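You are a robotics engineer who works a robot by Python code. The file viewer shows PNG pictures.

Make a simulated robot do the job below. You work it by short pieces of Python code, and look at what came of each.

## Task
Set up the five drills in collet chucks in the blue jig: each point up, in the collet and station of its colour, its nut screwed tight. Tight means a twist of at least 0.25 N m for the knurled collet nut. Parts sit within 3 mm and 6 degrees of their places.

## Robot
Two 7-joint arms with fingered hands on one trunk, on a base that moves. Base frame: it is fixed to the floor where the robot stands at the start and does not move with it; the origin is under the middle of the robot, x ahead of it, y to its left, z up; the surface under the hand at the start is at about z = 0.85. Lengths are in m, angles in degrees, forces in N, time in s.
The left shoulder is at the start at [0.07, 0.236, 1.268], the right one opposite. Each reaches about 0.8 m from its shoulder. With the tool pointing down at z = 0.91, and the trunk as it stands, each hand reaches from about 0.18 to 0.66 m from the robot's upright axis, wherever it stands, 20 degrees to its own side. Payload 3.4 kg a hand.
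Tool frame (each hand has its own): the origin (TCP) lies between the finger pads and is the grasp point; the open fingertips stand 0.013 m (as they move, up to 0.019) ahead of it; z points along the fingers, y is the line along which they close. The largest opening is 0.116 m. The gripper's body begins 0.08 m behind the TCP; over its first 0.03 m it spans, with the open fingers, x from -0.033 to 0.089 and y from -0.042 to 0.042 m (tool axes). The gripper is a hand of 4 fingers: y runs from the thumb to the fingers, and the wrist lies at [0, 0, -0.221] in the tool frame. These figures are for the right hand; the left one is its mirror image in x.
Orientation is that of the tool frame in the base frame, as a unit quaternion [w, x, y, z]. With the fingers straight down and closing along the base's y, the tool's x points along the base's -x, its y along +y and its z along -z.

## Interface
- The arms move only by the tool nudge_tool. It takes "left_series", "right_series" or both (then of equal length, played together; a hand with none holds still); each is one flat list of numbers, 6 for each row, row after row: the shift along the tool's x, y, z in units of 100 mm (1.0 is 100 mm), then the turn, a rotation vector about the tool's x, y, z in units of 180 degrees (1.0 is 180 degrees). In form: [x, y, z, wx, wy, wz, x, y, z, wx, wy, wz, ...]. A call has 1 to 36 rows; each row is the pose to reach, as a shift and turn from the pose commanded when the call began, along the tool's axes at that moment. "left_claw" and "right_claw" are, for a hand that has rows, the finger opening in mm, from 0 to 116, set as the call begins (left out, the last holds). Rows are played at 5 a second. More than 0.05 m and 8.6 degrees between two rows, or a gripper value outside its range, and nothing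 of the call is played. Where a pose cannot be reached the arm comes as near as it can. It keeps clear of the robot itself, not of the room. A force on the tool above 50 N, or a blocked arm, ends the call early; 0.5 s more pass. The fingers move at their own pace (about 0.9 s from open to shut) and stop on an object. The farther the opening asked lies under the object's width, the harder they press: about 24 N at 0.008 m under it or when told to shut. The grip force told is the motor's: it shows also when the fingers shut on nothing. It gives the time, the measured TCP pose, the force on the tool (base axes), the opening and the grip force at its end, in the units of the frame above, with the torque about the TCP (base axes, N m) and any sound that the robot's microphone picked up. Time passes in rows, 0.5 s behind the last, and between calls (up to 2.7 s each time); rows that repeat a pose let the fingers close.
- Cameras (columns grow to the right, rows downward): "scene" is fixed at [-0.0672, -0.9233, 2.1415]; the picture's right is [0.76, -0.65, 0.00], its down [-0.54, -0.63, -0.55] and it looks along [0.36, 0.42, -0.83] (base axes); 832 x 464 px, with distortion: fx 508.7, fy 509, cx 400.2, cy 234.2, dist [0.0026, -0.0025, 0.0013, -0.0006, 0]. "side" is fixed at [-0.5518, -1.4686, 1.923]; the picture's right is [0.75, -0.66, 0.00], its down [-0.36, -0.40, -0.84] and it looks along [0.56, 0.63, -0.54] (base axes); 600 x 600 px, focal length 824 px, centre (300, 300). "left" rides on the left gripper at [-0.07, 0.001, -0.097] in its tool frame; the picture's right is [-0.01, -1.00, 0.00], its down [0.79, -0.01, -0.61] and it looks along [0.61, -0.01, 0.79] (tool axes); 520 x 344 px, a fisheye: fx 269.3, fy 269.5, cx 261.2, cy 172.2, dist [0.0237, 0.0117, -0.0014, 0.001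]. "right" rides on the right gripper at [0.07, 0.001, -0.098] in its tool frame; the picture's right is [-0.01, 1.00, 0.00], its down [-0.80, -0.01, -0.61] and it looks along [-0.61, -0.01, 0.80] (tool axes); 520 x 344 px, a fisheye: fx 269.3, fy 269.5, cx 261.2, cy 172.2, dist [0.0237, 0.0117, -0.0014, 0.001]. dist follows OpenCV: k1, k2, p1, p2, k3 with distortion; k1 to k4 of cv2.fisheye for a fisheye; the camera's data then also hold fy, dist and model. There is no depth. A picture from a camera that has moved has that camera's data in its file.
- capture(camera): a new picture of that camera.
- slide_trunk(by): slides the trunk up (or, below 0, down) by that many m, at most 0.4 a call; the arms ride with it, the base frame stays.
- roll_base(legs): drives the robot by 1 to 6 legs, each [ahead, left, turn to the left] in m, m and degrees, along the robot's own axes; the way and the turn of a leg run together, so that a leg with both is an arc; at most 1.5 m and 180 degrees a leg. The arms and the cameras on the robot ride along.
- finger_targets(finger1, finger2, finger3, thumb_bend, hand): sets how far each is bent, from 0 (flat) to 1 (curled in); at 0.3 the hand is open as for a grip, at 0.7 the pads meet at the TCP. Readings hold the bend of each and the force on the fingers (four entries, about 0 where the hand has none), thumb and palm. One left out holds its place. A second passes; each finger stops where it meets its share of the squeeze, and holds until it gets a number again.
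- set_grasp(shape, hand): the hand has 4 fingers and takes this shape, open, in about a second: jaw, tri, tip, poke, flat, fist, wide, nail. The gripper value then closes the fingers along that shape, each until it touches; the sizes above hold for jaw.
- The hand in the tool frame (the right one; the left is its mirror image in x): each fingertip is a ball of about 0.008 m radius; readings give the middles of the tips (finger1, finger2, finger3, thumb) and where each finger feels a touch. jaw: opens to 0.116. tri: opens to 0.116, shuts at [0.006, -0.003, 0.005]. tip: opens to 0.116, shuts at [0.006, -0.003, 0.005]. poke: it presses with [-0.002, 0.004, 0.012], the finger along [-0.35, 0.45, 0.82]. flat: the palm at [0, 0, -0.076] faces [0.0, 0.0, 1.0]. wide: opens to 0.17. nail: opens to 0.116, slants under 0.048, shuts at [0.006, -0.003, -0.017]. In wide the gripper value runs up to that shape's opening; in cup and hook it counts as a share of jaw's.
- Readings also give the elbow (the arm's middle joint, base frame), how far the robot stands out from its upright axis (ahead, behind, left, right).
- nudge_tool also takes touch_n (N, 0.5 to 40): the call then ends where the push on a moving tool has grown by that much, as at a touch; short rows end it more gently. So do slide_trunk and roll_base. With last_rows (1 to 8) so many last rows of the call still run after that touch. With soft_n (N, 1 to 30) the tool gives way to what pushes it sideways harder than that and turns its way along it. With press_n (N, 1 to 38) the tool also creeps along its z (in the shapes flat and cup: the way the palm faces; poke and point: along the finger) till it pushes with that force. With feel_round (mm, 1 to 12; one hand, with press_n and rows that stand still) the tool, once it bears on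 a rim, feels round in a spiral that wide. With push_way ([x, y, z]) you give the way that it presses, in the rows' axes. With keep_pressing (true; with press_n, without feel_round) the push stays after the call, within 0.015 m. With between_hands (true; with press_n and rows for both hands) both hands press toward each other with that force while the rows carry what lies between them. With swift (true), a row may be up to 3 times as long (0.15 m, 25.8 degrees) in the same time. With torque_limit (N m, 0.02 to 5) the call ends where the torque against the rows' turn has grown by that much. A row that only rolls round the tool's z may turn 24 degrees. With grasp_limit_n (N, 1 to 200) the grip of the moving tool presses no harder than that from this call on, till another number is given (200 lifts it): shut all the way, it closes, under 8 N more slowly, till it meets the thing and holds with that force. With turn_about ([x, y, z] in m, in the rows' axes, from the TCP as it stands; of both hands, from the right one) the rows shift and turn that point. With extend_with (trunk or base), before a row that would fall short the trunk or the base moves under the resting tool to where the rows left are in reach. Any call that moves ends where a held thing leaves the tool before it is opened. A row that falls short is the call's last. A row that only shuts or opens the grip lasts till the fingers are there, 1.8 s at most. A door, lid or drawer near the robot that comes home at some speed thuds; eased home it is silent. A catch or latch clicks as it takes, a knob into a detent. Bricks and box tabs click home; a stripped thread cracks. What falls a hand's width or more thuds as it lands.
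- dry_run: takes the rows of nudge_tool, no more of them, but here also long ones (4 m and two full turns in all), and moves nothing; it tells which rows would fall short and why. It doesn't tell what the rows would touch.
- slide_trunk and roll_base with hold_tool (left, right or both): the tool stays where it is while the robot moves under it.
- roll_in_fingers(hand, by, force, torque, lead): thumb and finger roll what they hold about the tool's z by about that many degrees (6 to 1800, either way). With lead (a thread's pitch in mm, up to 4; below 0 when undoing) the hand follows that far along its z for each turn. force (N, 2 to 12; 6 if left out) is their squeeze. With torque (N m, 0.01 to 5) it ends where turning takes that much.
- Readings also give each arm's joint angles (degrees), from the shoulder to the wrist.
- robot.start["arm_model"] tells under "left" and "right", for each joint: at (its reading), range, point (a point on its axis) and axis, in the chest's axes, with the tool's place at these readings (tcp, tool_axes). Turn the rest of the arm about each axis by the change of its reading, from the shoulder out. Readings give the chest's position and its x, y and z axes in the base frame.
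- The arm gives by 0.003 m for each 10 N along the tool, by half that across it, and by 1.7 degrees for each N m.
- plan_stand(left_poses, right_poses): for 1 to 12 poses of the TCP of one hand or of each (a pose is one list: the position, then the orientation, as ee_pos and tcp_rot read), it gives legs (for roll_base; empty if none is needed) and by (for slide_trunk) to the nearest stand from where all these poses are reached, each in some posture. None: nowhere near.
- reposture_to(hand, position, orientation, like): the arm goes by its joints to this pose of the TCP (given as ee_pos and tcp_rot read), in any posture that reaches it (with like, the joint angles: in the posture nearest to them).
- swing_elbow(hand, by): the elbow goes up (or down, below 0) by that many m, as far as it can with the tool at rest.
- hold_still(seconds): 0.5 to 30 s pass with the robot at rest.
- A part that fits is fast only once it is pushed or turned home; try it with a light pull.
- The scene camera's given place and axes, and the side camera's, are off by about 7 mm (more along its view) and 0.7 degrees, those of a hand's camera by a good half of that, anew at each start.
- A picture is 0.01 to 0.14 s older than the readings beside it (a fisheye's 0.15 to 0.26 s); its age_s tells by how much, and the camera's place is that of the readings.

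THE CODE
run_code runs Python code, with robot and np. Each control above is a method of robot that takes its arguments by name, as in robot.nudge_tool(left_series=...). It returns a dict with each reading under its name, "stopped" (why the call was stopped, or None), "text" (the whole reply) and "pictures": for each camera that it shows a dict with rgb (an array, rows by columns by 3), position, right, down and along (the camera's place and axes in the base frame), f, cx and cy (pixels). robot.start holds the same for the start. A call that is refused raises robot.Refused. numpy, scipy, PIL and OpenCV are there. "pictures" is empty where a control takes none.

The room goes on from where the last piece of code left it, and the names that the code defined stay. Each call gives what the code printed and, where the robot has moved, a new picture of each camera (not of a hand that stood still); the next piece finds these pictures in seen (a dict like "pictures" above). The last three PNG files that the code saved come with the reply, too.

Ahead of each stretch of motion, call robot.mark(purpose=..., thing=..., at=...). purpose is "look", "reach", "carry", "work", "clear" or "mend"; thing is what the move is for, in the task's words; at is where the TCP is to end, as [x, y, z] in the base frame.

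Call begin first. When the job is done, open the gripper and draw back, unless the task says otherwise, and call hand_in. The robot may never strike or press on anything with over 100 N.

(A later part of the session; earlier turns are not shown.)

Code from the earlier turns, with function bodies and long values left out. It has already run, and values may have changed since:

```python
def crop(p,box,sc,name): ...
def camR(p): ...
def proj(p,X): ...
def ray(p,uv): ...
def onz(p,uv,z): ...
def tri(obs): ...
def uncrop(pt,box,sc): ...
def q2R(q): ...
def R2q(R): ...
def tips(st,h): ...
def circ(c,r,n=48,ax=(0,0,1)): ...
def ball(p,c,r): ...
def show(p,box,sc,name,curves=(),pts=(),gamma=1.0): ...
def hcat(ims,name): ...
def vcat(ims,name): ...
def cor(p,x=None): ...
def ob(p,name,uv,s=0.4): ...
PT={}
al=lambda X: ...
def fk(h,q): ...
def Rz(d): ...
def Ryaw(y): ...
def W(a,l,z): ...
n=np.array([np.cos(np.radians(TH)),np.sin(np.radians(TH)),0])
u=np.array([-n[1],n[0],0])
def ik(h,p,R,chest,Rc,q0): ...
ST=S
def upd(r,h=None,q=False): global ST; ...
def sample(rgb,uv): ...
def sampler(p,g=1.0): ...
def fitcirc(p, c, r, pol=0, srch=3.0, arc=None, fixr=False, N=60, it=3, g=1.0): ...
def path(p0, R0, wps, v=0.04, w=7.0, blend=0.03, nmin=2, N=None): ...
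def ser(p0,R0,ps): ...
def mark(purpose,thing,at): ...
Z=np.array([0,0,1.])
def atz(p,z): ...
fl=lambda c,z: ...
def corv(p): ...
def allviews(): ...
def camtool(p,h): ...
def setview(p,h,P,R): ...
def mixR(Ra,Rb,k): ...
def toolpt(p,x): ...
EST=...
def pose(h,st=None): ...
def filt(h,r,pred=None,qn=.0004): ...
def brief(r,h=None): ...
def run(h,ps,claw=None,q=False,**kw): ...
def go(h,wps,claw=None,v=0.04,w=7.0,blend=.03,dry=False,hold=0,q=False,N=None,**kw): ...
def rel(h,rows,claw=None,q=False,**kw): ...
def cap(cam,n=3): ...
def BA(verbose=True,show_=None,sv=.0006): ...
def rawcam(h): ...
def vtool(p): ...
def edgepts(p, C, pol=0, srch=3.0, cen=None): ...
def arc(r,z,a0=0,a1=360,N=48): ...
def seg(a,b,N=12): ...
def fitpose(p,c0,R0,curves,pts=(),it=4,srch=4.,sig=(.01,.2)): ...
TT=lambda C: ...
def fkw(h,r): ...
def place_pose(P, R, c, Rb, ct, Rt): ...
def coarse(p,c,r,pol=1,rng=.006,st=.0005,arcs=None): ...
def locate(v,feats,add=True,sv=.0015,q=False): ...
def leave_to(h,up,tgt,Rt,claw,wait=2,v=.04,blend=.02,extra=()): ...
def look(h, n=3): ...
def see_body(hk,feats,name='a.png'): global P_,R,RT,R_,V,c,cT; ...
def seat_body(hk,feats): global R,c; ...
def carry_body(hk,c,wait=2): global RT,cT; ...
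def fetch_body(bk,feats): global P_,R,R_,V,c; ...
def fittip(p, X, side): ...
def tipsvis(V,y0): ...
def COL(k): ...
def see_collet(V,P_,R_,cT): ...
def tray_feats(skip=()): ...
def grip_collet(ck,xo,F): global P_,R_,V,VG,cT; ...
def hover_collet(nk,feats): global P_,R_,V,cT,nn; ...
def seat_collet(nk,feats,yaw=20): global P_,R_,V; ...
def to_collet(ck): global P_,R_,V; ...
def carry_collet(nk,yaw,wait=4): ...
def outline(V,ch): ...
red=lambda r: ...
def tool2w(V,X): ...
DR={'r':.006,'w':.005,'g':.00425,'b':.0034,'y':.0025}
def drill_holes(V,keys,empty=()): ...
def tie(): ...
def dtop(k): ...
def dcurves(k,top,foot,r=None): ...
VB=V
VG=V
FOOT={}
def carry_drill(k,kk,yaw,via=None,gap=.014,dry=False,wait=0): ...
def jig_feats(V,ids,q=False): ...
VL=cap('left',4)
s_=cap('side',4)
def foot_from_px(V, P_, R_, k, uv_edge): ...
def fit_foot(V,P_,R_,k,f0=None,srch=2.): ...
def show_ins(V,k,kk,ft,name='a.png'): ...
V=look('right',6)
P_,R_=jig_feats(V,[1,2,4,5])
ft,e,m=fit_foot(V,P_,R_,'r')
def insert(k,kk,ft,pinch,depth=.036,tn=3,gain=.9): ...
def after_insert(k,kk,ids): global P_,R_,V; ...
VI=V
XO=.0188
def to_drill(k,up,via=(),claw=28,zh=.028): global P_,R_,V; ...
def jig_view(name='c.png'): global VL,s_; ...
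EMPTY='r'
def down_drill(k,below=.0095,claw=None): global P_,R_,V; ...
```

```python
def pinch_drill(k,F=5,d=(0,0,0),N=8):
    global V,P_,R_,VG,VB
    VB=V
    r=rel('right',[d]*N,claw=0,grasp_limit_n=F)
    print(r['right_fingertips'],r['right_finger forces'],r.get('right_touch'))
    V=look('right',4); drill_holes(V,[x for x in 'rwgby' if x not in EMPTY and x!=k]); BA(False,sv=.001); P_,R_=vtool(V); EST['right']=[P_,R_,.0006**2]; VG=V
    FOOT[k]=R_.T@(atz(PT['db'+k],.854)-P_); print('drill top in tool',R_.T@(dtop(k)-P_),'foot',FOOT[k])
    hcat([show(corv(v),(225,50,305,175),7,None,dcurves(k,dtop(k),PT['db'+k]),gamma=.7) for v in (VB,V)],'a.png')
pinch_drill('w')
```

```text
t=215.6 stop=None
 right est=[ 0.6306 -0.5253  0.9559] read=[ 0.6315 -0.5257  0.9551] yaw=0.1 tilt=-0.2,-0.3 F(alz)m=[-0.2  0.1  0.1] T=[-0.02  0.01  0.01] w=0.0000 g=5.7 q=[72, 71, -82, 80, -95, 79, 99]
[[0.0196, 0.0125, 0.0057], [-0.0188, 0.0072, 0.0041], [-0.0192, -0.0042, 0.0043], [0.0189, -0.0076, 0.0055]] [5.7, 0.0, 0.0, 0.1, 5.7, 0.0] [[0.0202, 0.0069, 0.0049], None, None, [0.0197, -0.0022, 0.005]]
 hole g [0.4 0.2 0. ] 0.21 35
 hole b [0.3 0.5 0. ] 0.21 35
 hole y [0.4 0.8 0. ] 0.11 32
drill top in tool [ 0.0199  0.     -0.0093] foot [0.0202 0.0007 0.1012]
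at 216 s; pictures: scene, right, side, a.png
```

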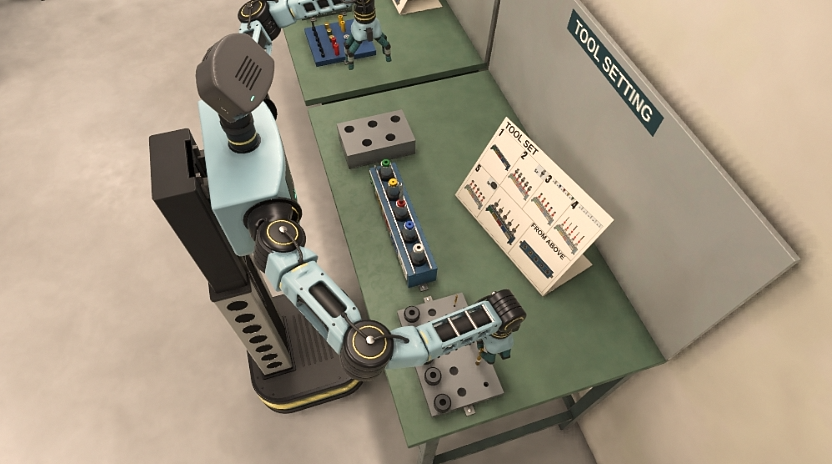

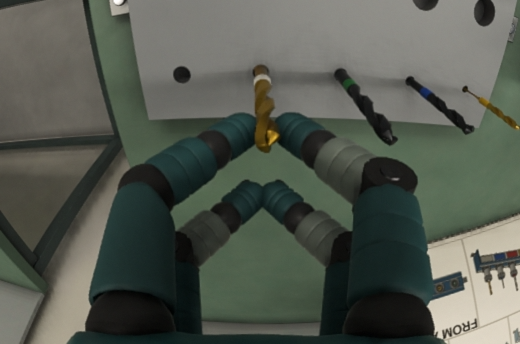

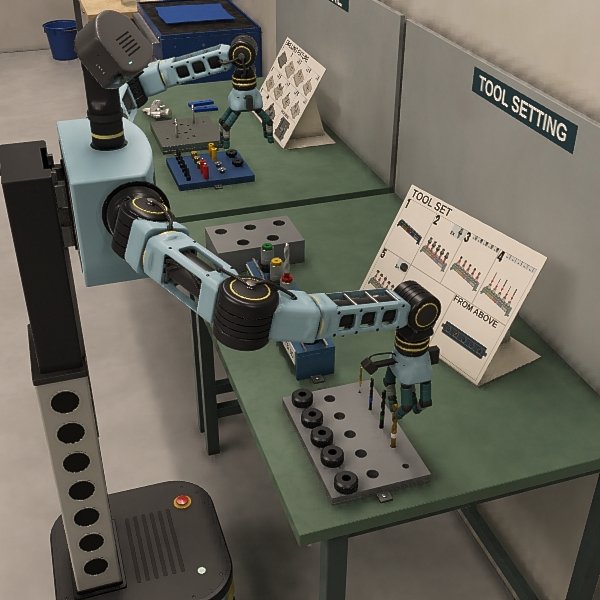

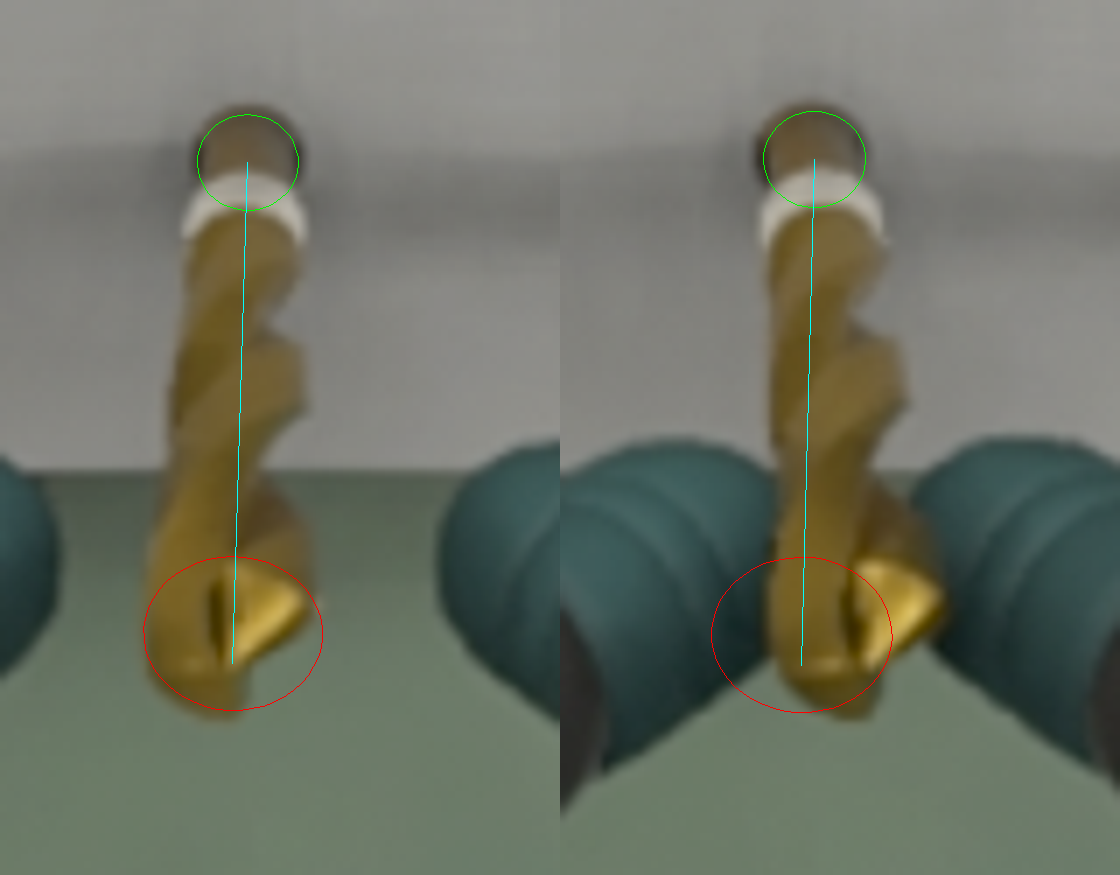

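```python
EMPTY='rw'
def hover_drill(k,kk,ids):
    global V,P_,R_,ft,VL,s_
    V=look('right',6); P_,R_=jig_feats(V,ids); ft,e,m=fit_foot(V,P_,R_,k,srch=3); print('foot',R_.T@(ft-P_),e,m,al(ft-PT[kk])*1000)
    print(show_ins(V,k,kk,ft))
    hcat([show(v,(225,40,305,175),6,None,gamma=.6) for v in (VG,V)],'b.png')
mark('carry','white drill to the white collet',PT['k5']+XO*n+Z*.07)
carry_drill('w','k5',20,gap=.012)
hover_drill('w','k5',[1,2,4])
```

```text
t=220.3 stop=None
 right est=[ 0.5715 -0.2103  1.1001] read=[ 0.5728 -0.2107  1.1017] yaw=20.0 tilt=0.0,0.0 F(alz)=[-0.5 -0.2 -0.8] T=[-0.01 -0.    0.01] w=0.0003 g=4.9 q=[87, 46, -76, 113, -88, 101, 137]
[[0.0196, 0.0125, 0.0057], [-0.0188, 0.0072, 0.0041], [-0.0192, -0.0042, 0.0043], [0.0189, -0.0076, 0.0055]] [5.7, 0.1, 0.0, 0.0, 5.6, 0.0] [[0.0204, 0.0072, 0.0051], None, None, [0.0203, -0.0027, 0.0051]]
  k1 [-0.7 -0.6  0. ] 0.0041 0.1 60 outer [0.2 0.4 0. ] True
  k2 [-0.8 -0.3  0. ] 0.0027 0.1 60 outer [-0.1  0.3  0. ] True
  k4 [-0.4 -0.6  0. ] 0.0039 0.1 60 outer [-0.3  1.1  0. ] True
foot [0.0193 0.002  0.1012] 0.16548009600590063 27 [[ 1.7737  2.3527 15.2744]]
(np.int64(233), np.int64(34), np.int64(289), np.int64(100))
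at 220 s; pictures: scene, right, side, a.png, b.png
```

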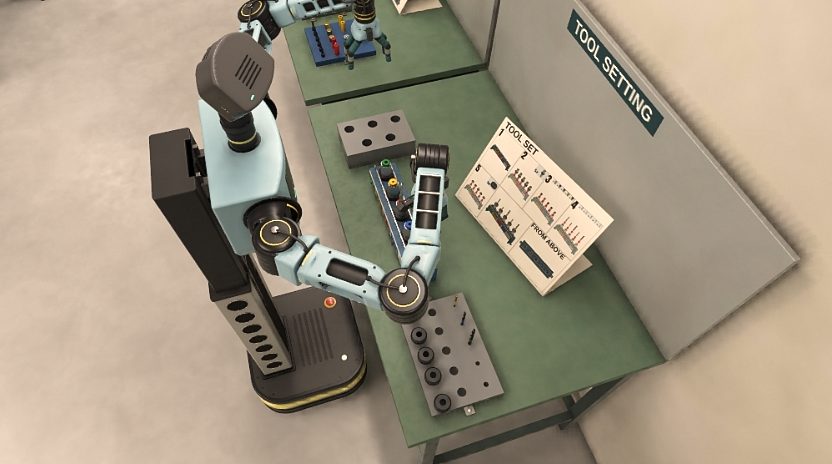

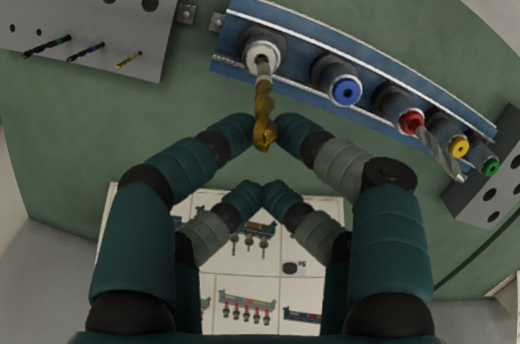

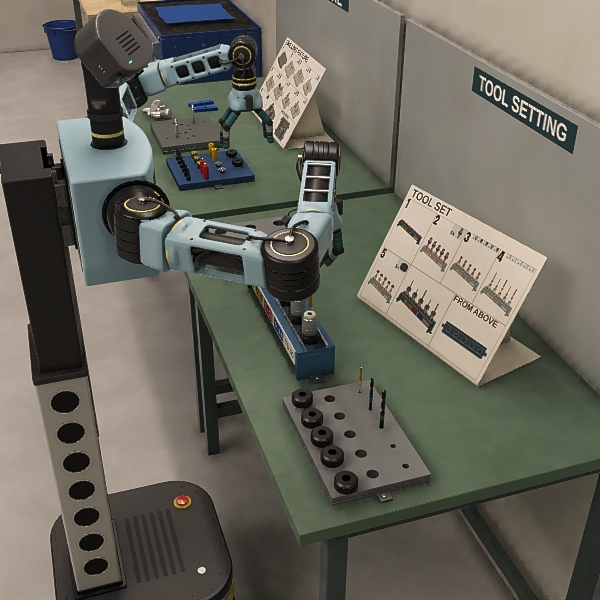

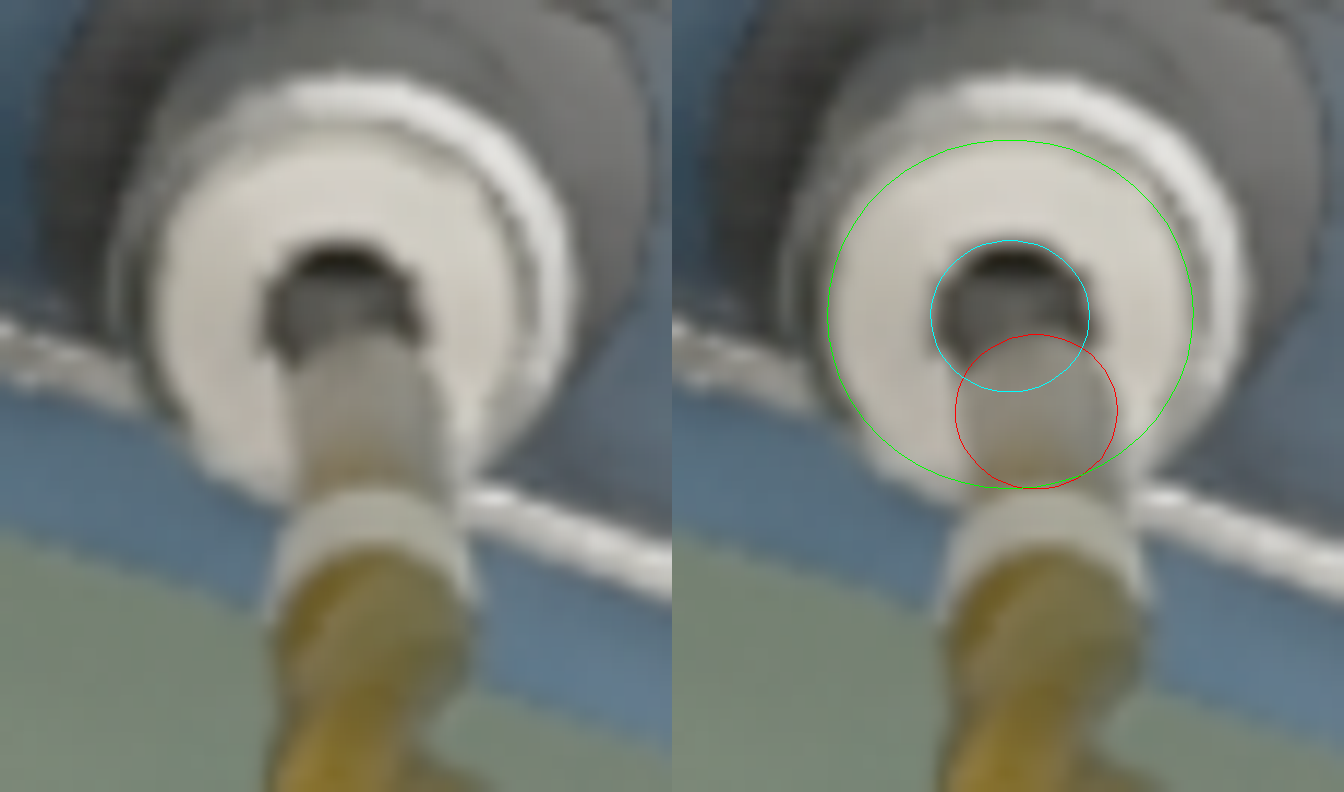

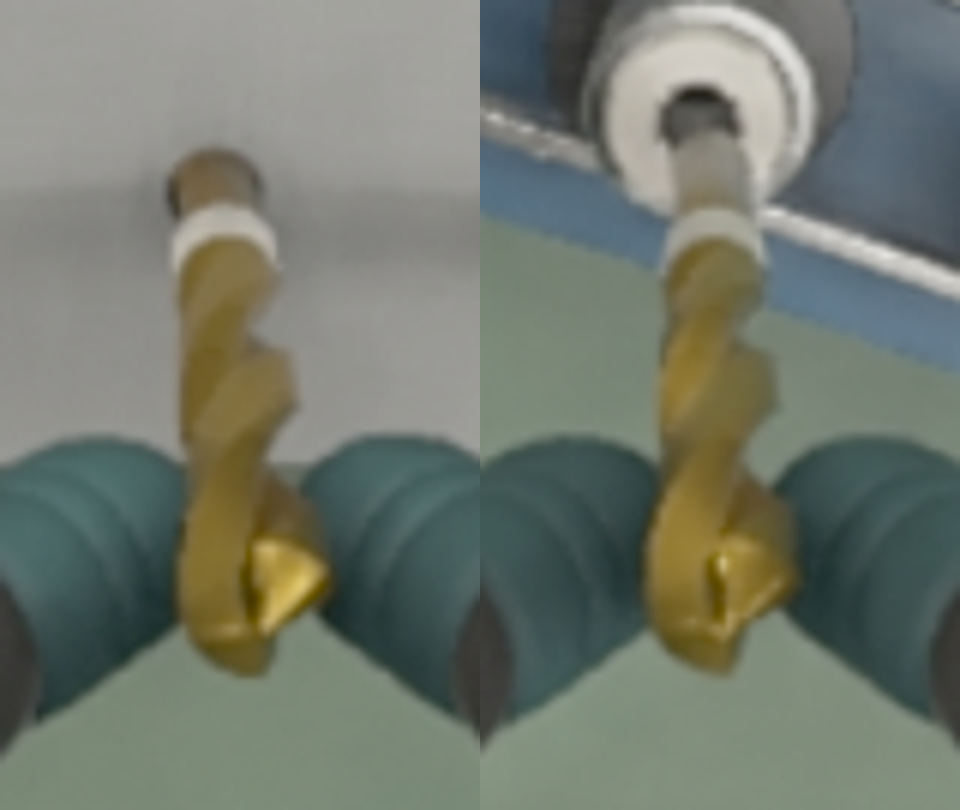

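```python
def near_drill(k,kk,ids,gap=.003,yaw=20,N=3):
    FOOT[k]=R_.T@(ft-P_)
    go('right',[(PT[kk]+Z*gap-Ryaw(yaw)@FOOT[k],Ryaw(yaw))],N=N)
    hover_drill(k,kk,ids)
near_drill('w','k5',[1,2,4])
```

```text
t=221.2 stop=None
 right est=[ 0.5699 -0.2119  1.0889] read=[ 0.5698 -0.2125  1.0872] yaw=20.0 tilt=0.1,0.0 F(alz)=[ 1.1 -0.4 -1.1] T=[-0.01 -0.05  0.01] w=0.0003 g=4.4 q=[85, 48, -77, 114, -89, 100, 137]
  k1 [-1.  -4.1  0. ] 0.0041 0.11 60 outer [ 0.5 -0.1  0. ] True
  k2 [-1.1 -3.   0. ] 0.0026 0.09 60 outer [0.3 0.2 0. ] True
  k4 [-0.7 -1.2  0. ] 0.0037 0.1 60 outer [-1.1  0.6  0. ] False
foot [0.0206 0.0023 0.1012] 0.19533953179033414 29 [[-1.4764  0.2786  2.9002]]
(np.int64(234), np.int64(41), np.int64(290), np.int64(107))
at 221 s; pictures: scene, right, side, a.png, b.png
```

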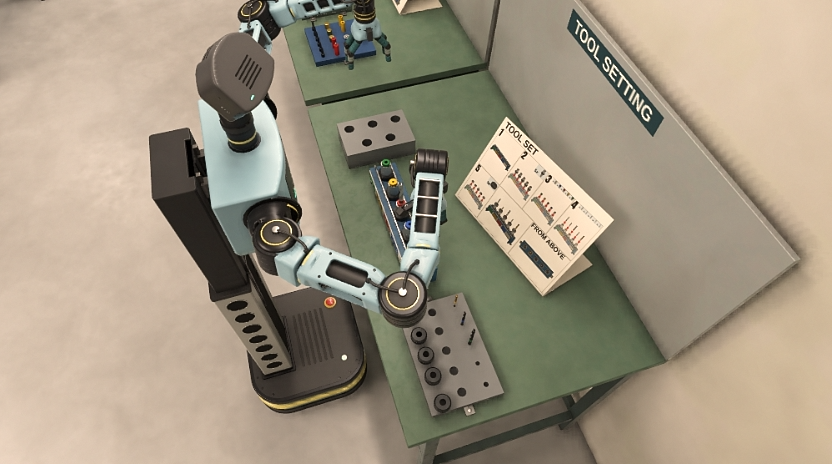

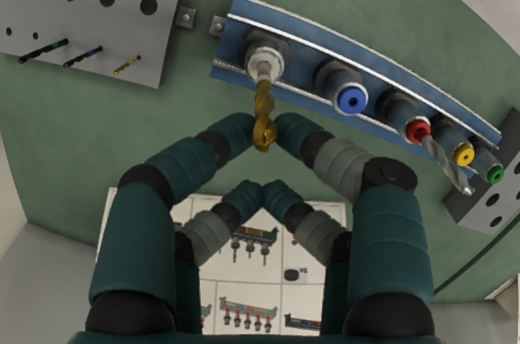

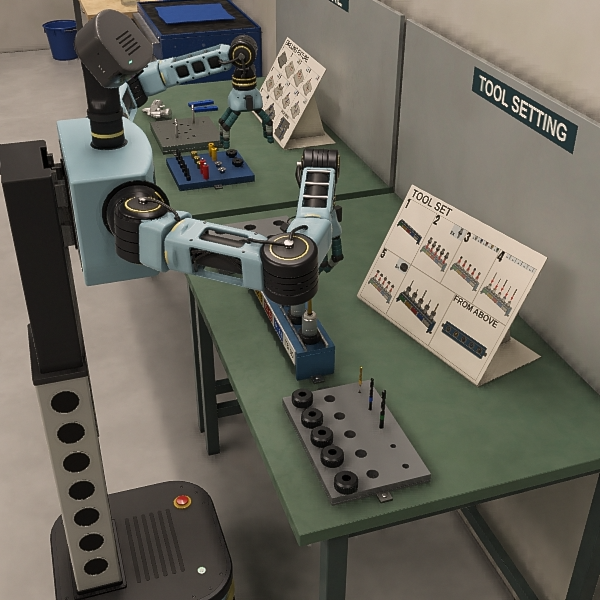

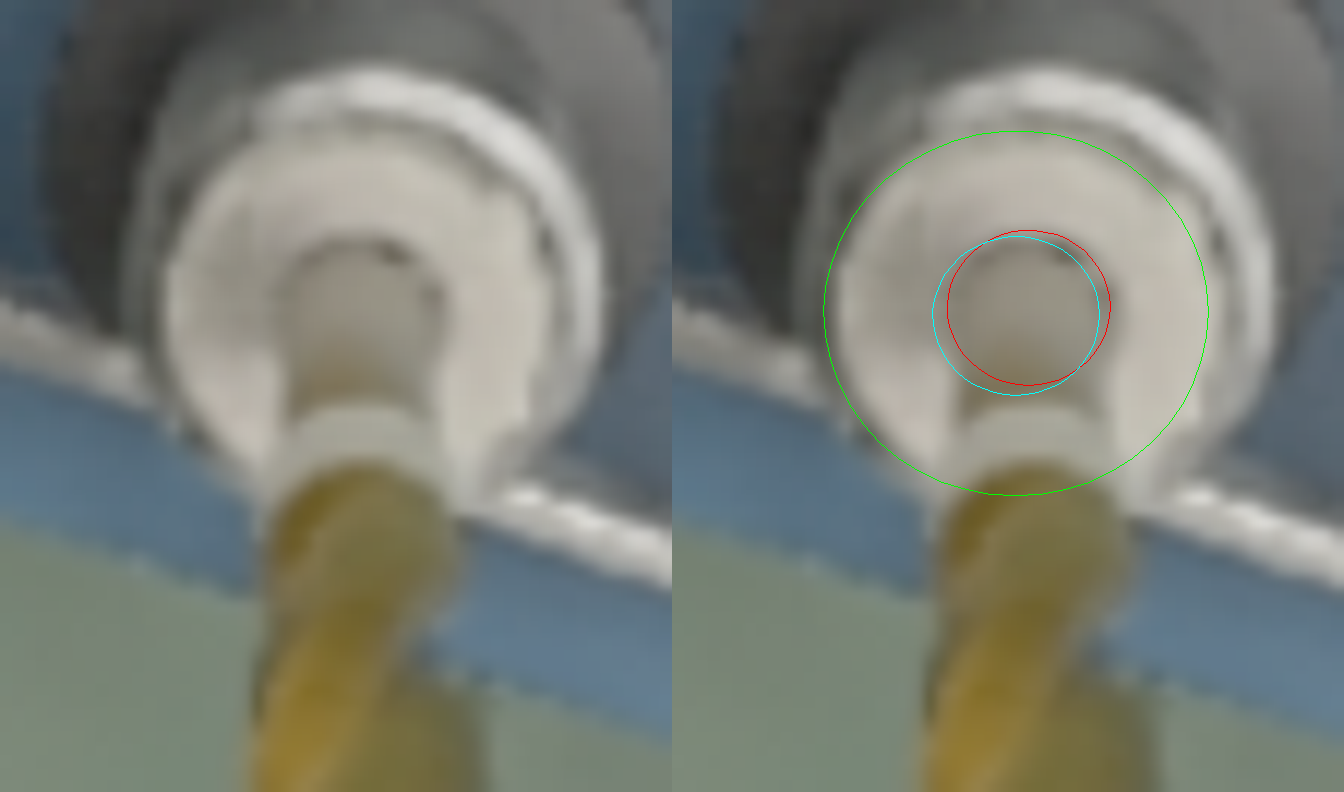

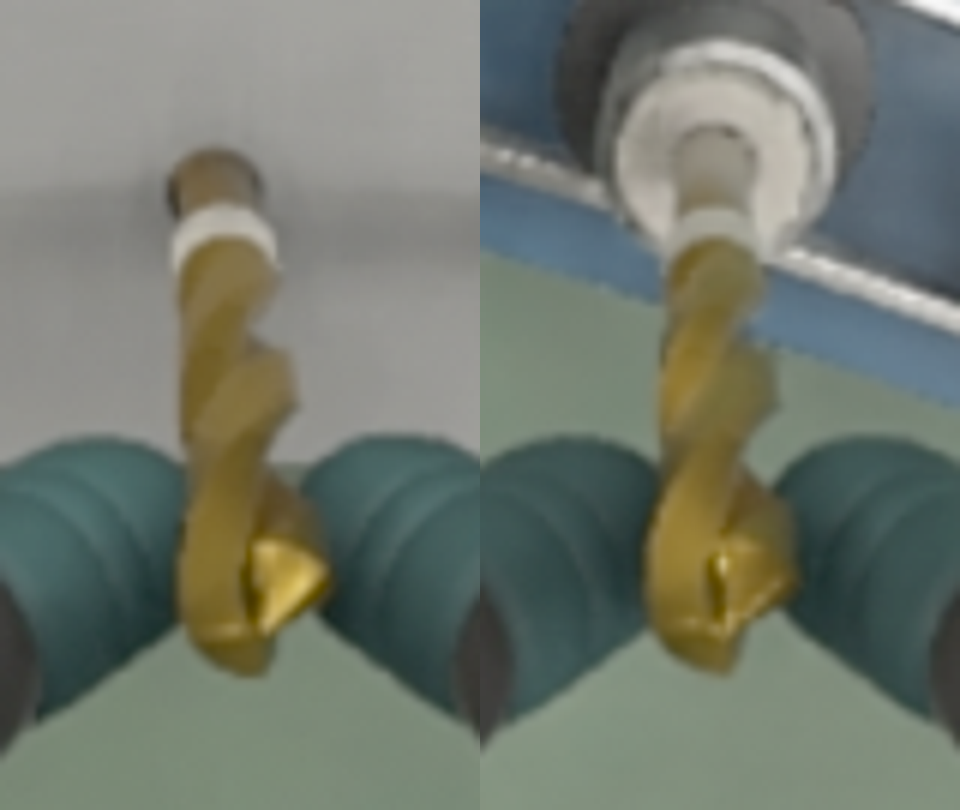

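```python
VI=V
ft=atz(PT['k5']-R_[:,1]*.0004,PT['k5'][2]+.0025)
insert('w','k5',ft,R_.T@(ft-P_)+np.array([.0005,0,-.095]),depth=.028,tn=2.5); after_insert('w','k5',[1,2,4])
```

```text
t=224.3 stop=None
 right est=[ 0.5699 -0.2108  1.0557] read=[ 0.5695 -0.211   1.0553] yaw=20.0 tilt=0.1,0.1 F(alz)=[-0.4 -0.3 -0.2] T=[-0.06  0.01  0.01] w=0.0003 g=4.7 q=[82, 48, -80, 115, -93, 96, 137]
[[0.0193, 0.0122, 0.0049], [-0.0188, 0.0072, 0.0041], [-0.0192, -0.0042, 0.0043], [0.0189, -0.0076, 0.0055]] [5.7, 0.0, 0.1, 0.1, 5.7, 0.0] [[0.0211, 0.0075, 0.0052], None, None, [0.0197, -0.0026, 0.0054]]
foot by the carried offset [[ -1.0977   0.996  -29.7432]]
at 224 s; pictures: scene, right, side, a.png
```

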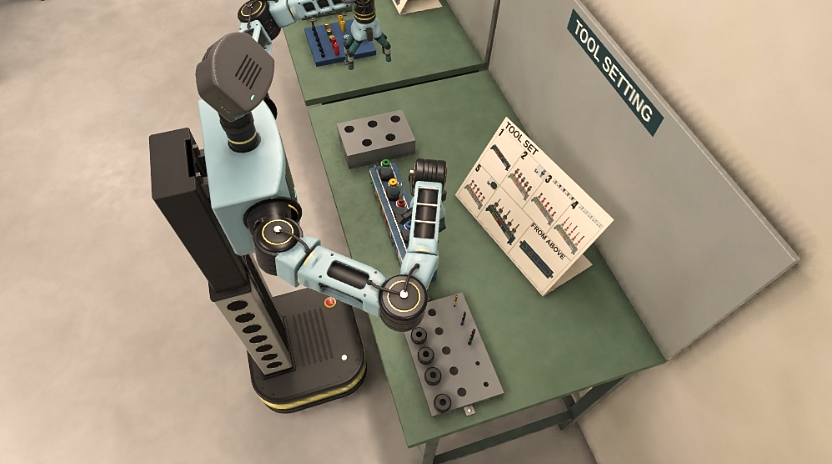

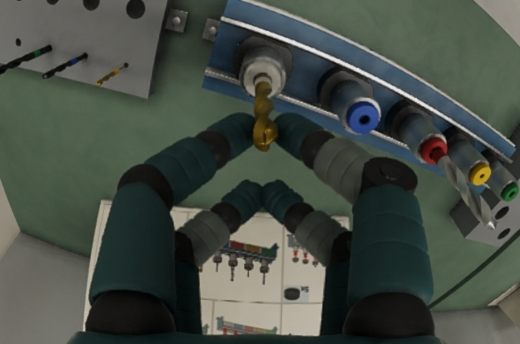

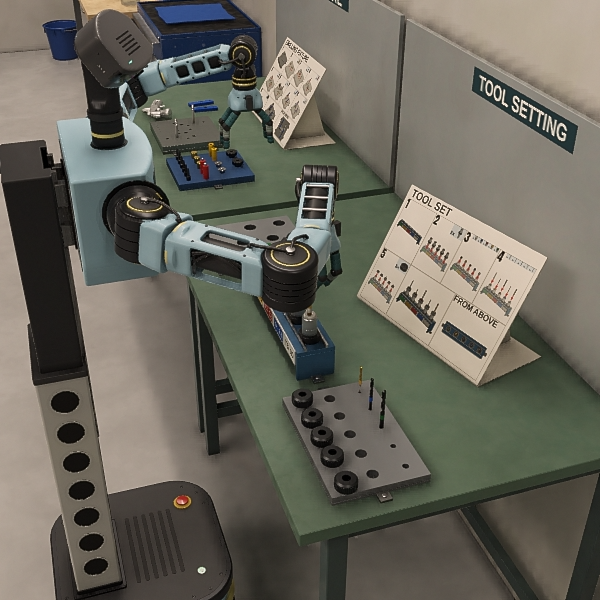

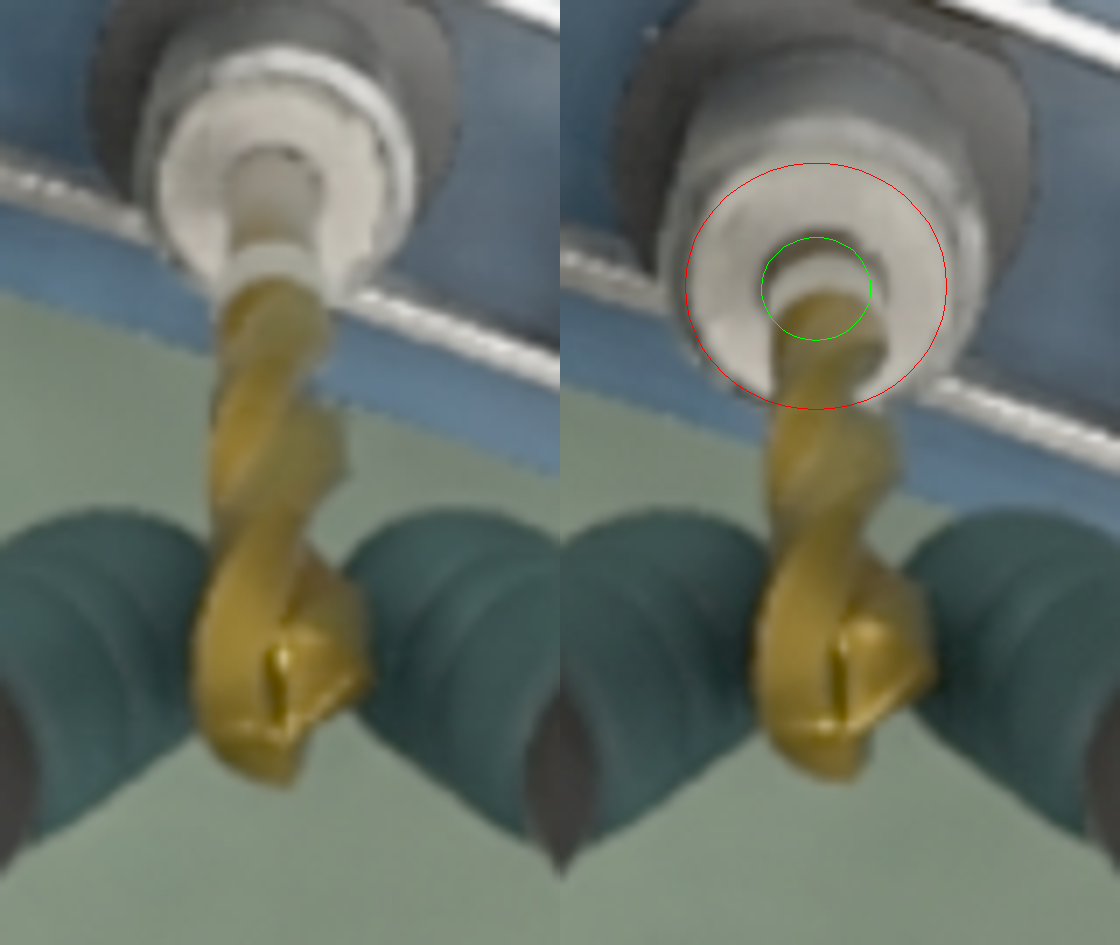

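```python
XO=.0186
to_drill('g',1.10,via=[(W(.60,-.29,1.085),Ryaw(12))],claw=24)
down_drill('g',claw=20)
jig_view()
```

```text
t=228.8 stop=None
 right est=[ 0.6304 -0.4701  0.9841] read=[ 0.6314 -0.471   0.9825] yaw=-0.0 tilt=-0.1,-0.0 F(alz)=[-0.   0.3  0.7] T=[ 0.05  0.02 -0.01] w=0.0253 g=0.0 q=[73, 70, -80, 89, -96, 84, 109]
 hole r [-0.3  0.7  0. ] 0.35 46
 hole w [-1.7  0.6  0. ] 0.35 42
 hole g [-0.2  0.4  0. ] 0.24 35
 hole b [-0.1  1.1  0. ] 0.18 35
 hole y [-0.3  1.6  0. ] 0.2 35
drill top in tool [0.0204 0.0026 0.0251]
t=230.3 stop=None
 right est=[ 0.6296 -0.4687  0.9481] read=[ 0.6298 -0.4675  0.9483] yaw=-0.0 tilt=-0.1,-0.0 F(alz)=[-0.3  0.2  0.3] T=[ 0.03 -0.01  0.  ] w=0.0193 g=0.0 q=[70, 69, -82, 88, -97, 79, 109]
 hole g [-0.9 -1.4  0. ] 0.21 35
 hole b [-0.9 -1.3  0. ] 0.32 35
 hole y [-1.  -1.5  0. ] 0.26 32
drill top in tool [ 0.0192 -0.0019 -0.0084]
at 230 s; pictures: scene, right, side, a.png, c.png
```

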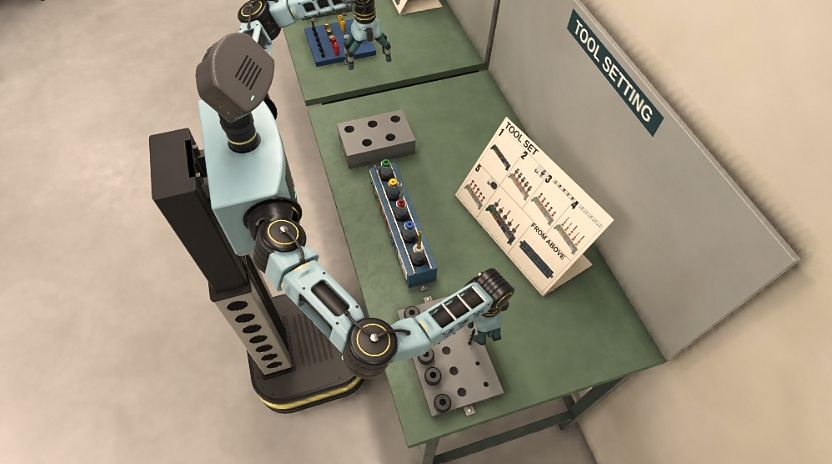

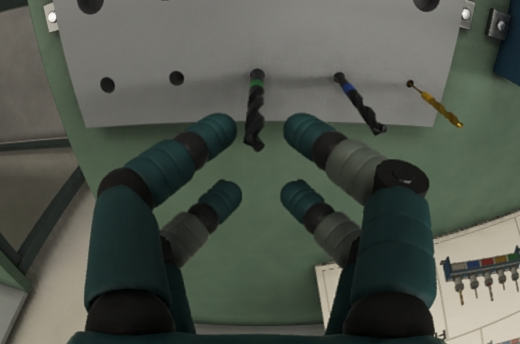

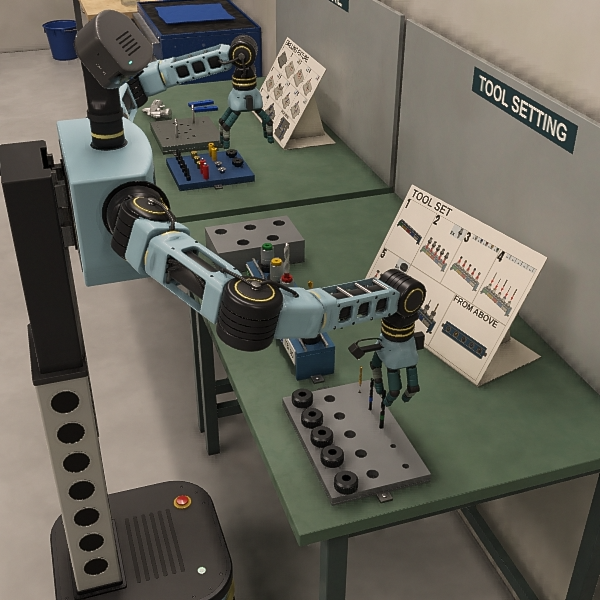

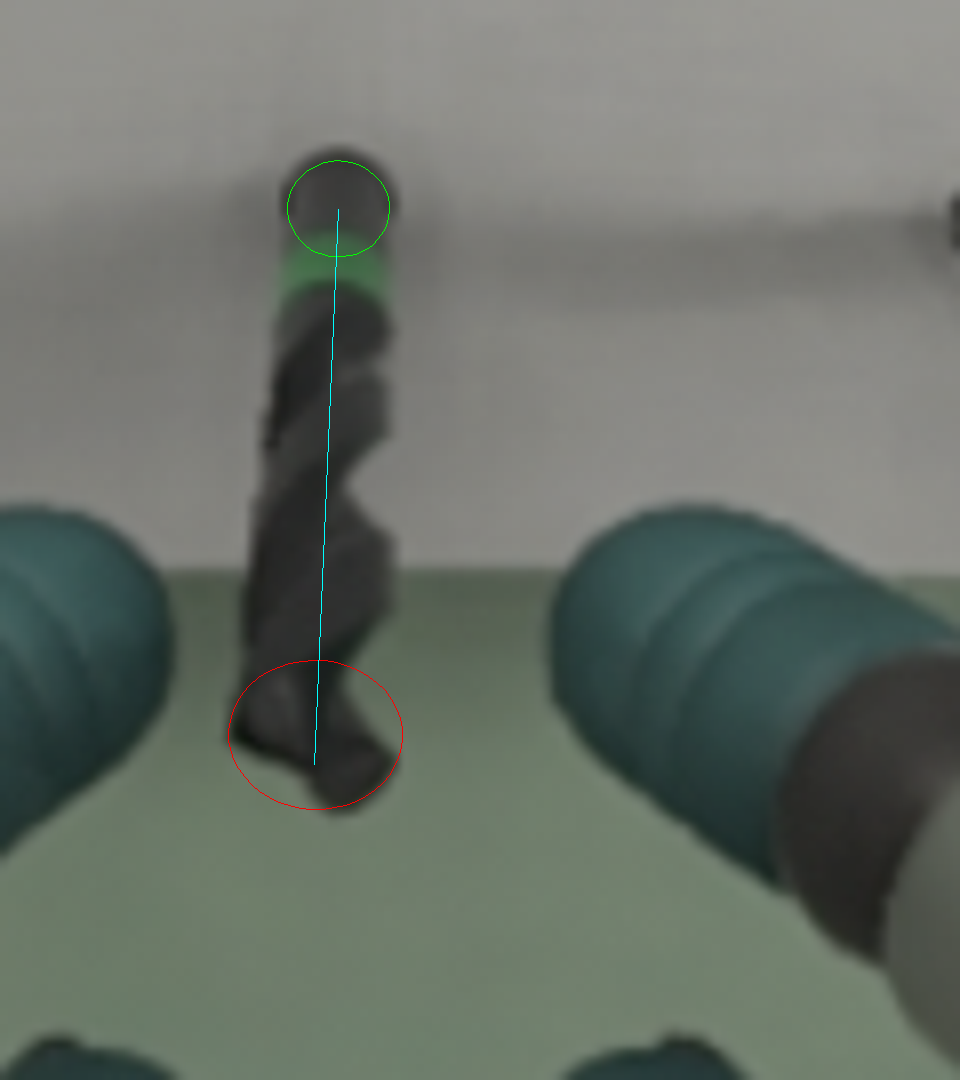

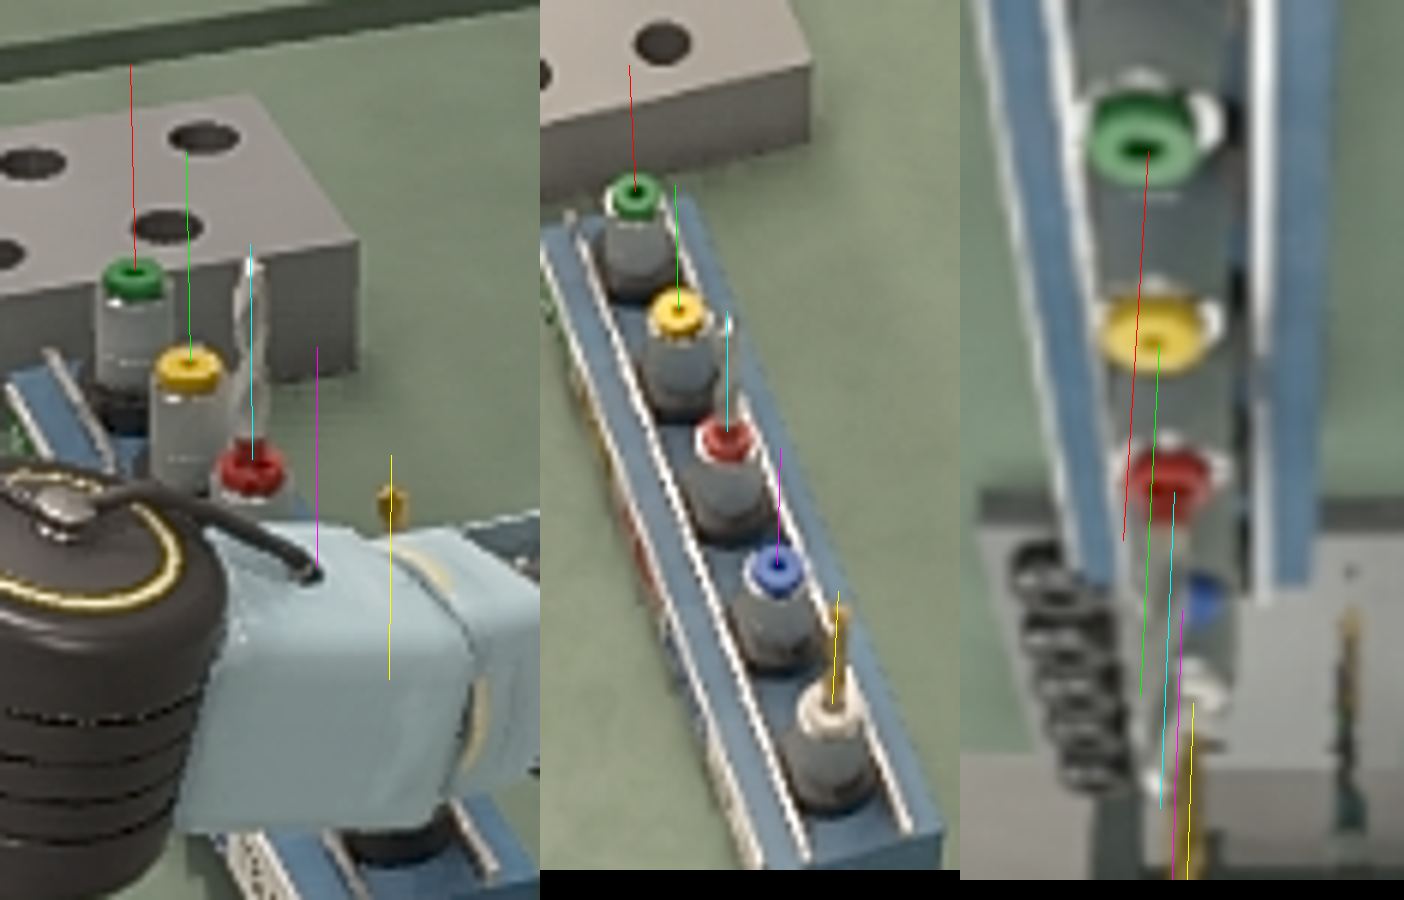

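```python
pinch_drill('g',F=4,d=-.002*u,N=8)
```

```text
t=232.0 stop=None
 right est=[ 0.6303 -0.4694  0.9493] read=[ 0.6308 -0.4693  0.9496] yaw=0.1 tilt=-0.3,-0.0 F(alz)m=[-0.1 -0.2 -0. ] T=[ 0.01 -0.02 -0.02] w=0.0000 g=3.5 q=[70, 69, -81, 88, -97, 79, 109]
[[0.0189, 0.012, 0.0052], [-0.0187, 0.007, 0.0048], [-0.019, -0.0054, 0.0049], [0.0188, -0.0073, 0.0041]] [3.4, 0.0, 0.0, 0.1, 3.4, 0.0] [[0.0206, 0.0054, 0.0045], None, None, [0.0199, -0.0017, 0.0048]]
 hole b [1.5 0.2 0. ] 0.19 35
 hole y [1.4 0.5 0. ] 0.25 34
drill top in tool [ 0.0185  0.0003 -0.009 ] foot [0.019  0.0001 0.0946]
at 232 s; pictures: scene, right, side, a.png
```

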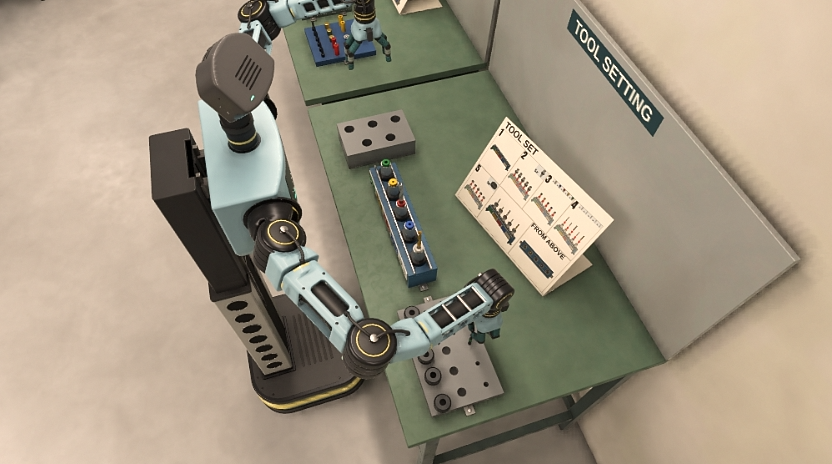

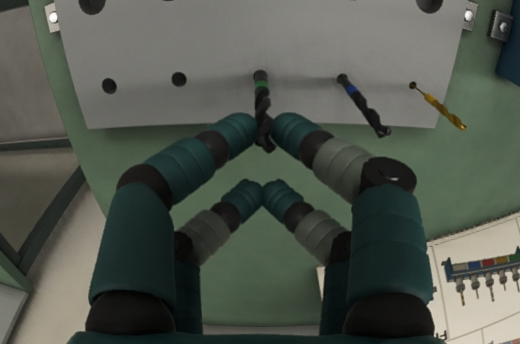

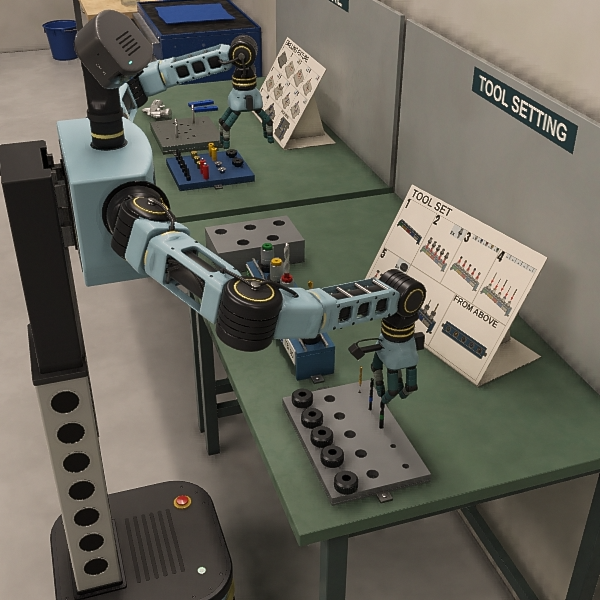

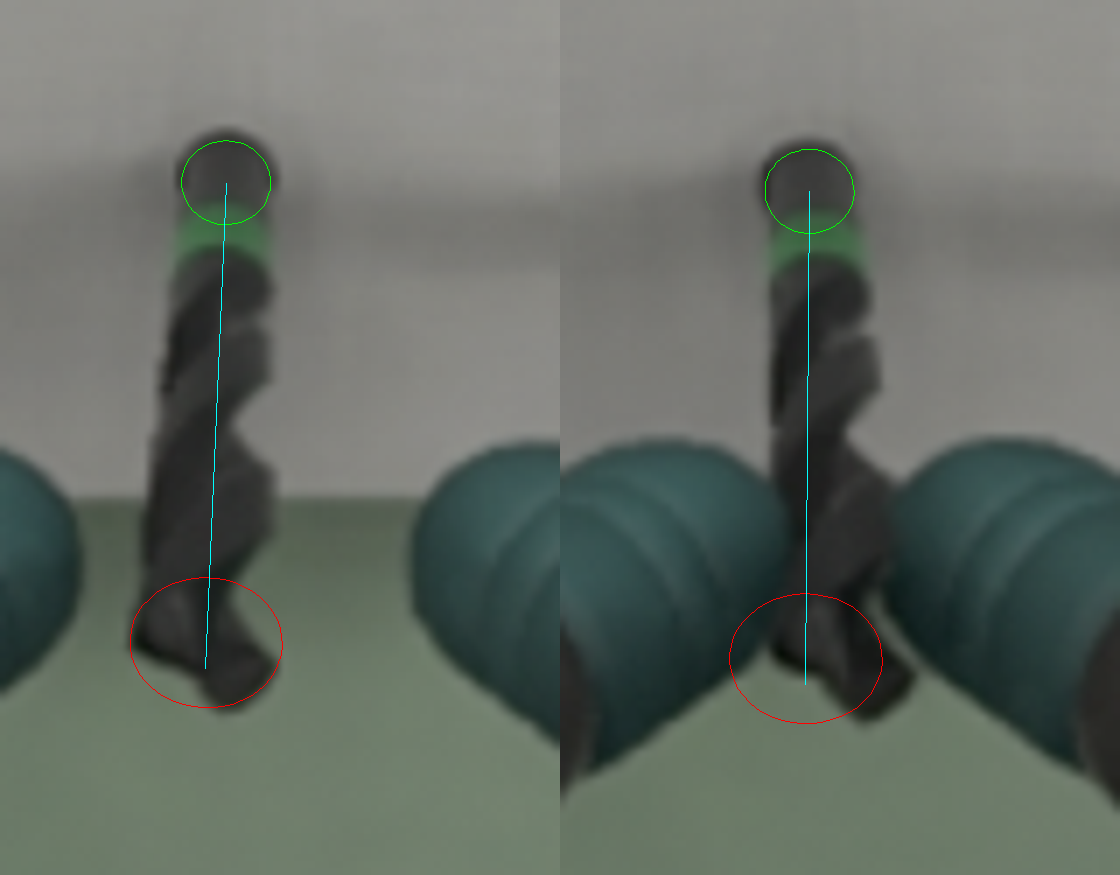

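```python
EMPTY='rwg'
def carry_drill(k,kk,yaw,via=None,gap=.014,dry=False,wait=0,zc=None):
    p0,R0=pose('right'); Rt=Ryaw(yaw); tg=PT[kk]+Z*gap-Rt@FOOT[k]; zc=zc or tg[2]+.008
    wps=[(atz(p0,zc),R0)]+([(W(a,l,zc),Rt) for a,l in via] if via else [])+[(tg,Rt)]
    if dry: return go('right',wps+[(tg-Z*.045,Rt)],dry=True,blend=.035)
    run('right',[(p0,R0)]*wait+path(p0,R0,wps,v=.034,blend=.035))
    print(ST['right_fingertips'],ST['right_finger forces'],ST.get('right_touch'))
r=carry_drill('g','k1',20,via=[(.612,-.04)],gap=.012,dry=True)
assert 'every row is in reach' in r['text']
mark('carry','green drill to the green collet',PT['k1']+XO*n+Z*.065)
carry_drill('g','k1',20,via=[(.612,-.04)],gap=.012)
hover_drill('g','k1',[2,4])
```

```text
23 rows: every row is in reach
 (estimate reset, off by [ 4.9 -1.5 -1. ] )
t=238.4 stop=None
 right est=[0.5746 0.1034 1.0907] read=[0.5746 0.1034 1.0907] yaw=19.6 tilt=0.4,-0.3 F(alz)=[-0.2  0.4 -0.3] T=[-0.03 -0.    0.  ] w=0.0011 g=3.7 q=[92, -18, -83, 58, -92, 96, 146]
[[0.0189, 0.012, 0.0052], [-0.0182, 0.0074, 0.0039], [-0.0191, -0.0053, 0.0048], [0.0188, -0.0073, 0.0041]] [4.2, 0.0, 0.0, 0.1, 4.1, 0.0] [[0.0203, 0.006, 0.0045], None, None, [0.0196, -0.0024, 0.0049]]
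  k2 [-0.1 -0.1  0. ] 0.003 0.2 58 outer [ 0.2 -0.1  0. ] True
foot [ 0.0187 -0.0001  0.0946] 0.19895860985881433 29 [[ 4.635   0.2959 12.2179]]
(np.int64(234), np.int64(35), np.int64(290), np.int64(101))
at 238 s; pictures: scene, right, side, a.png, b.png
```

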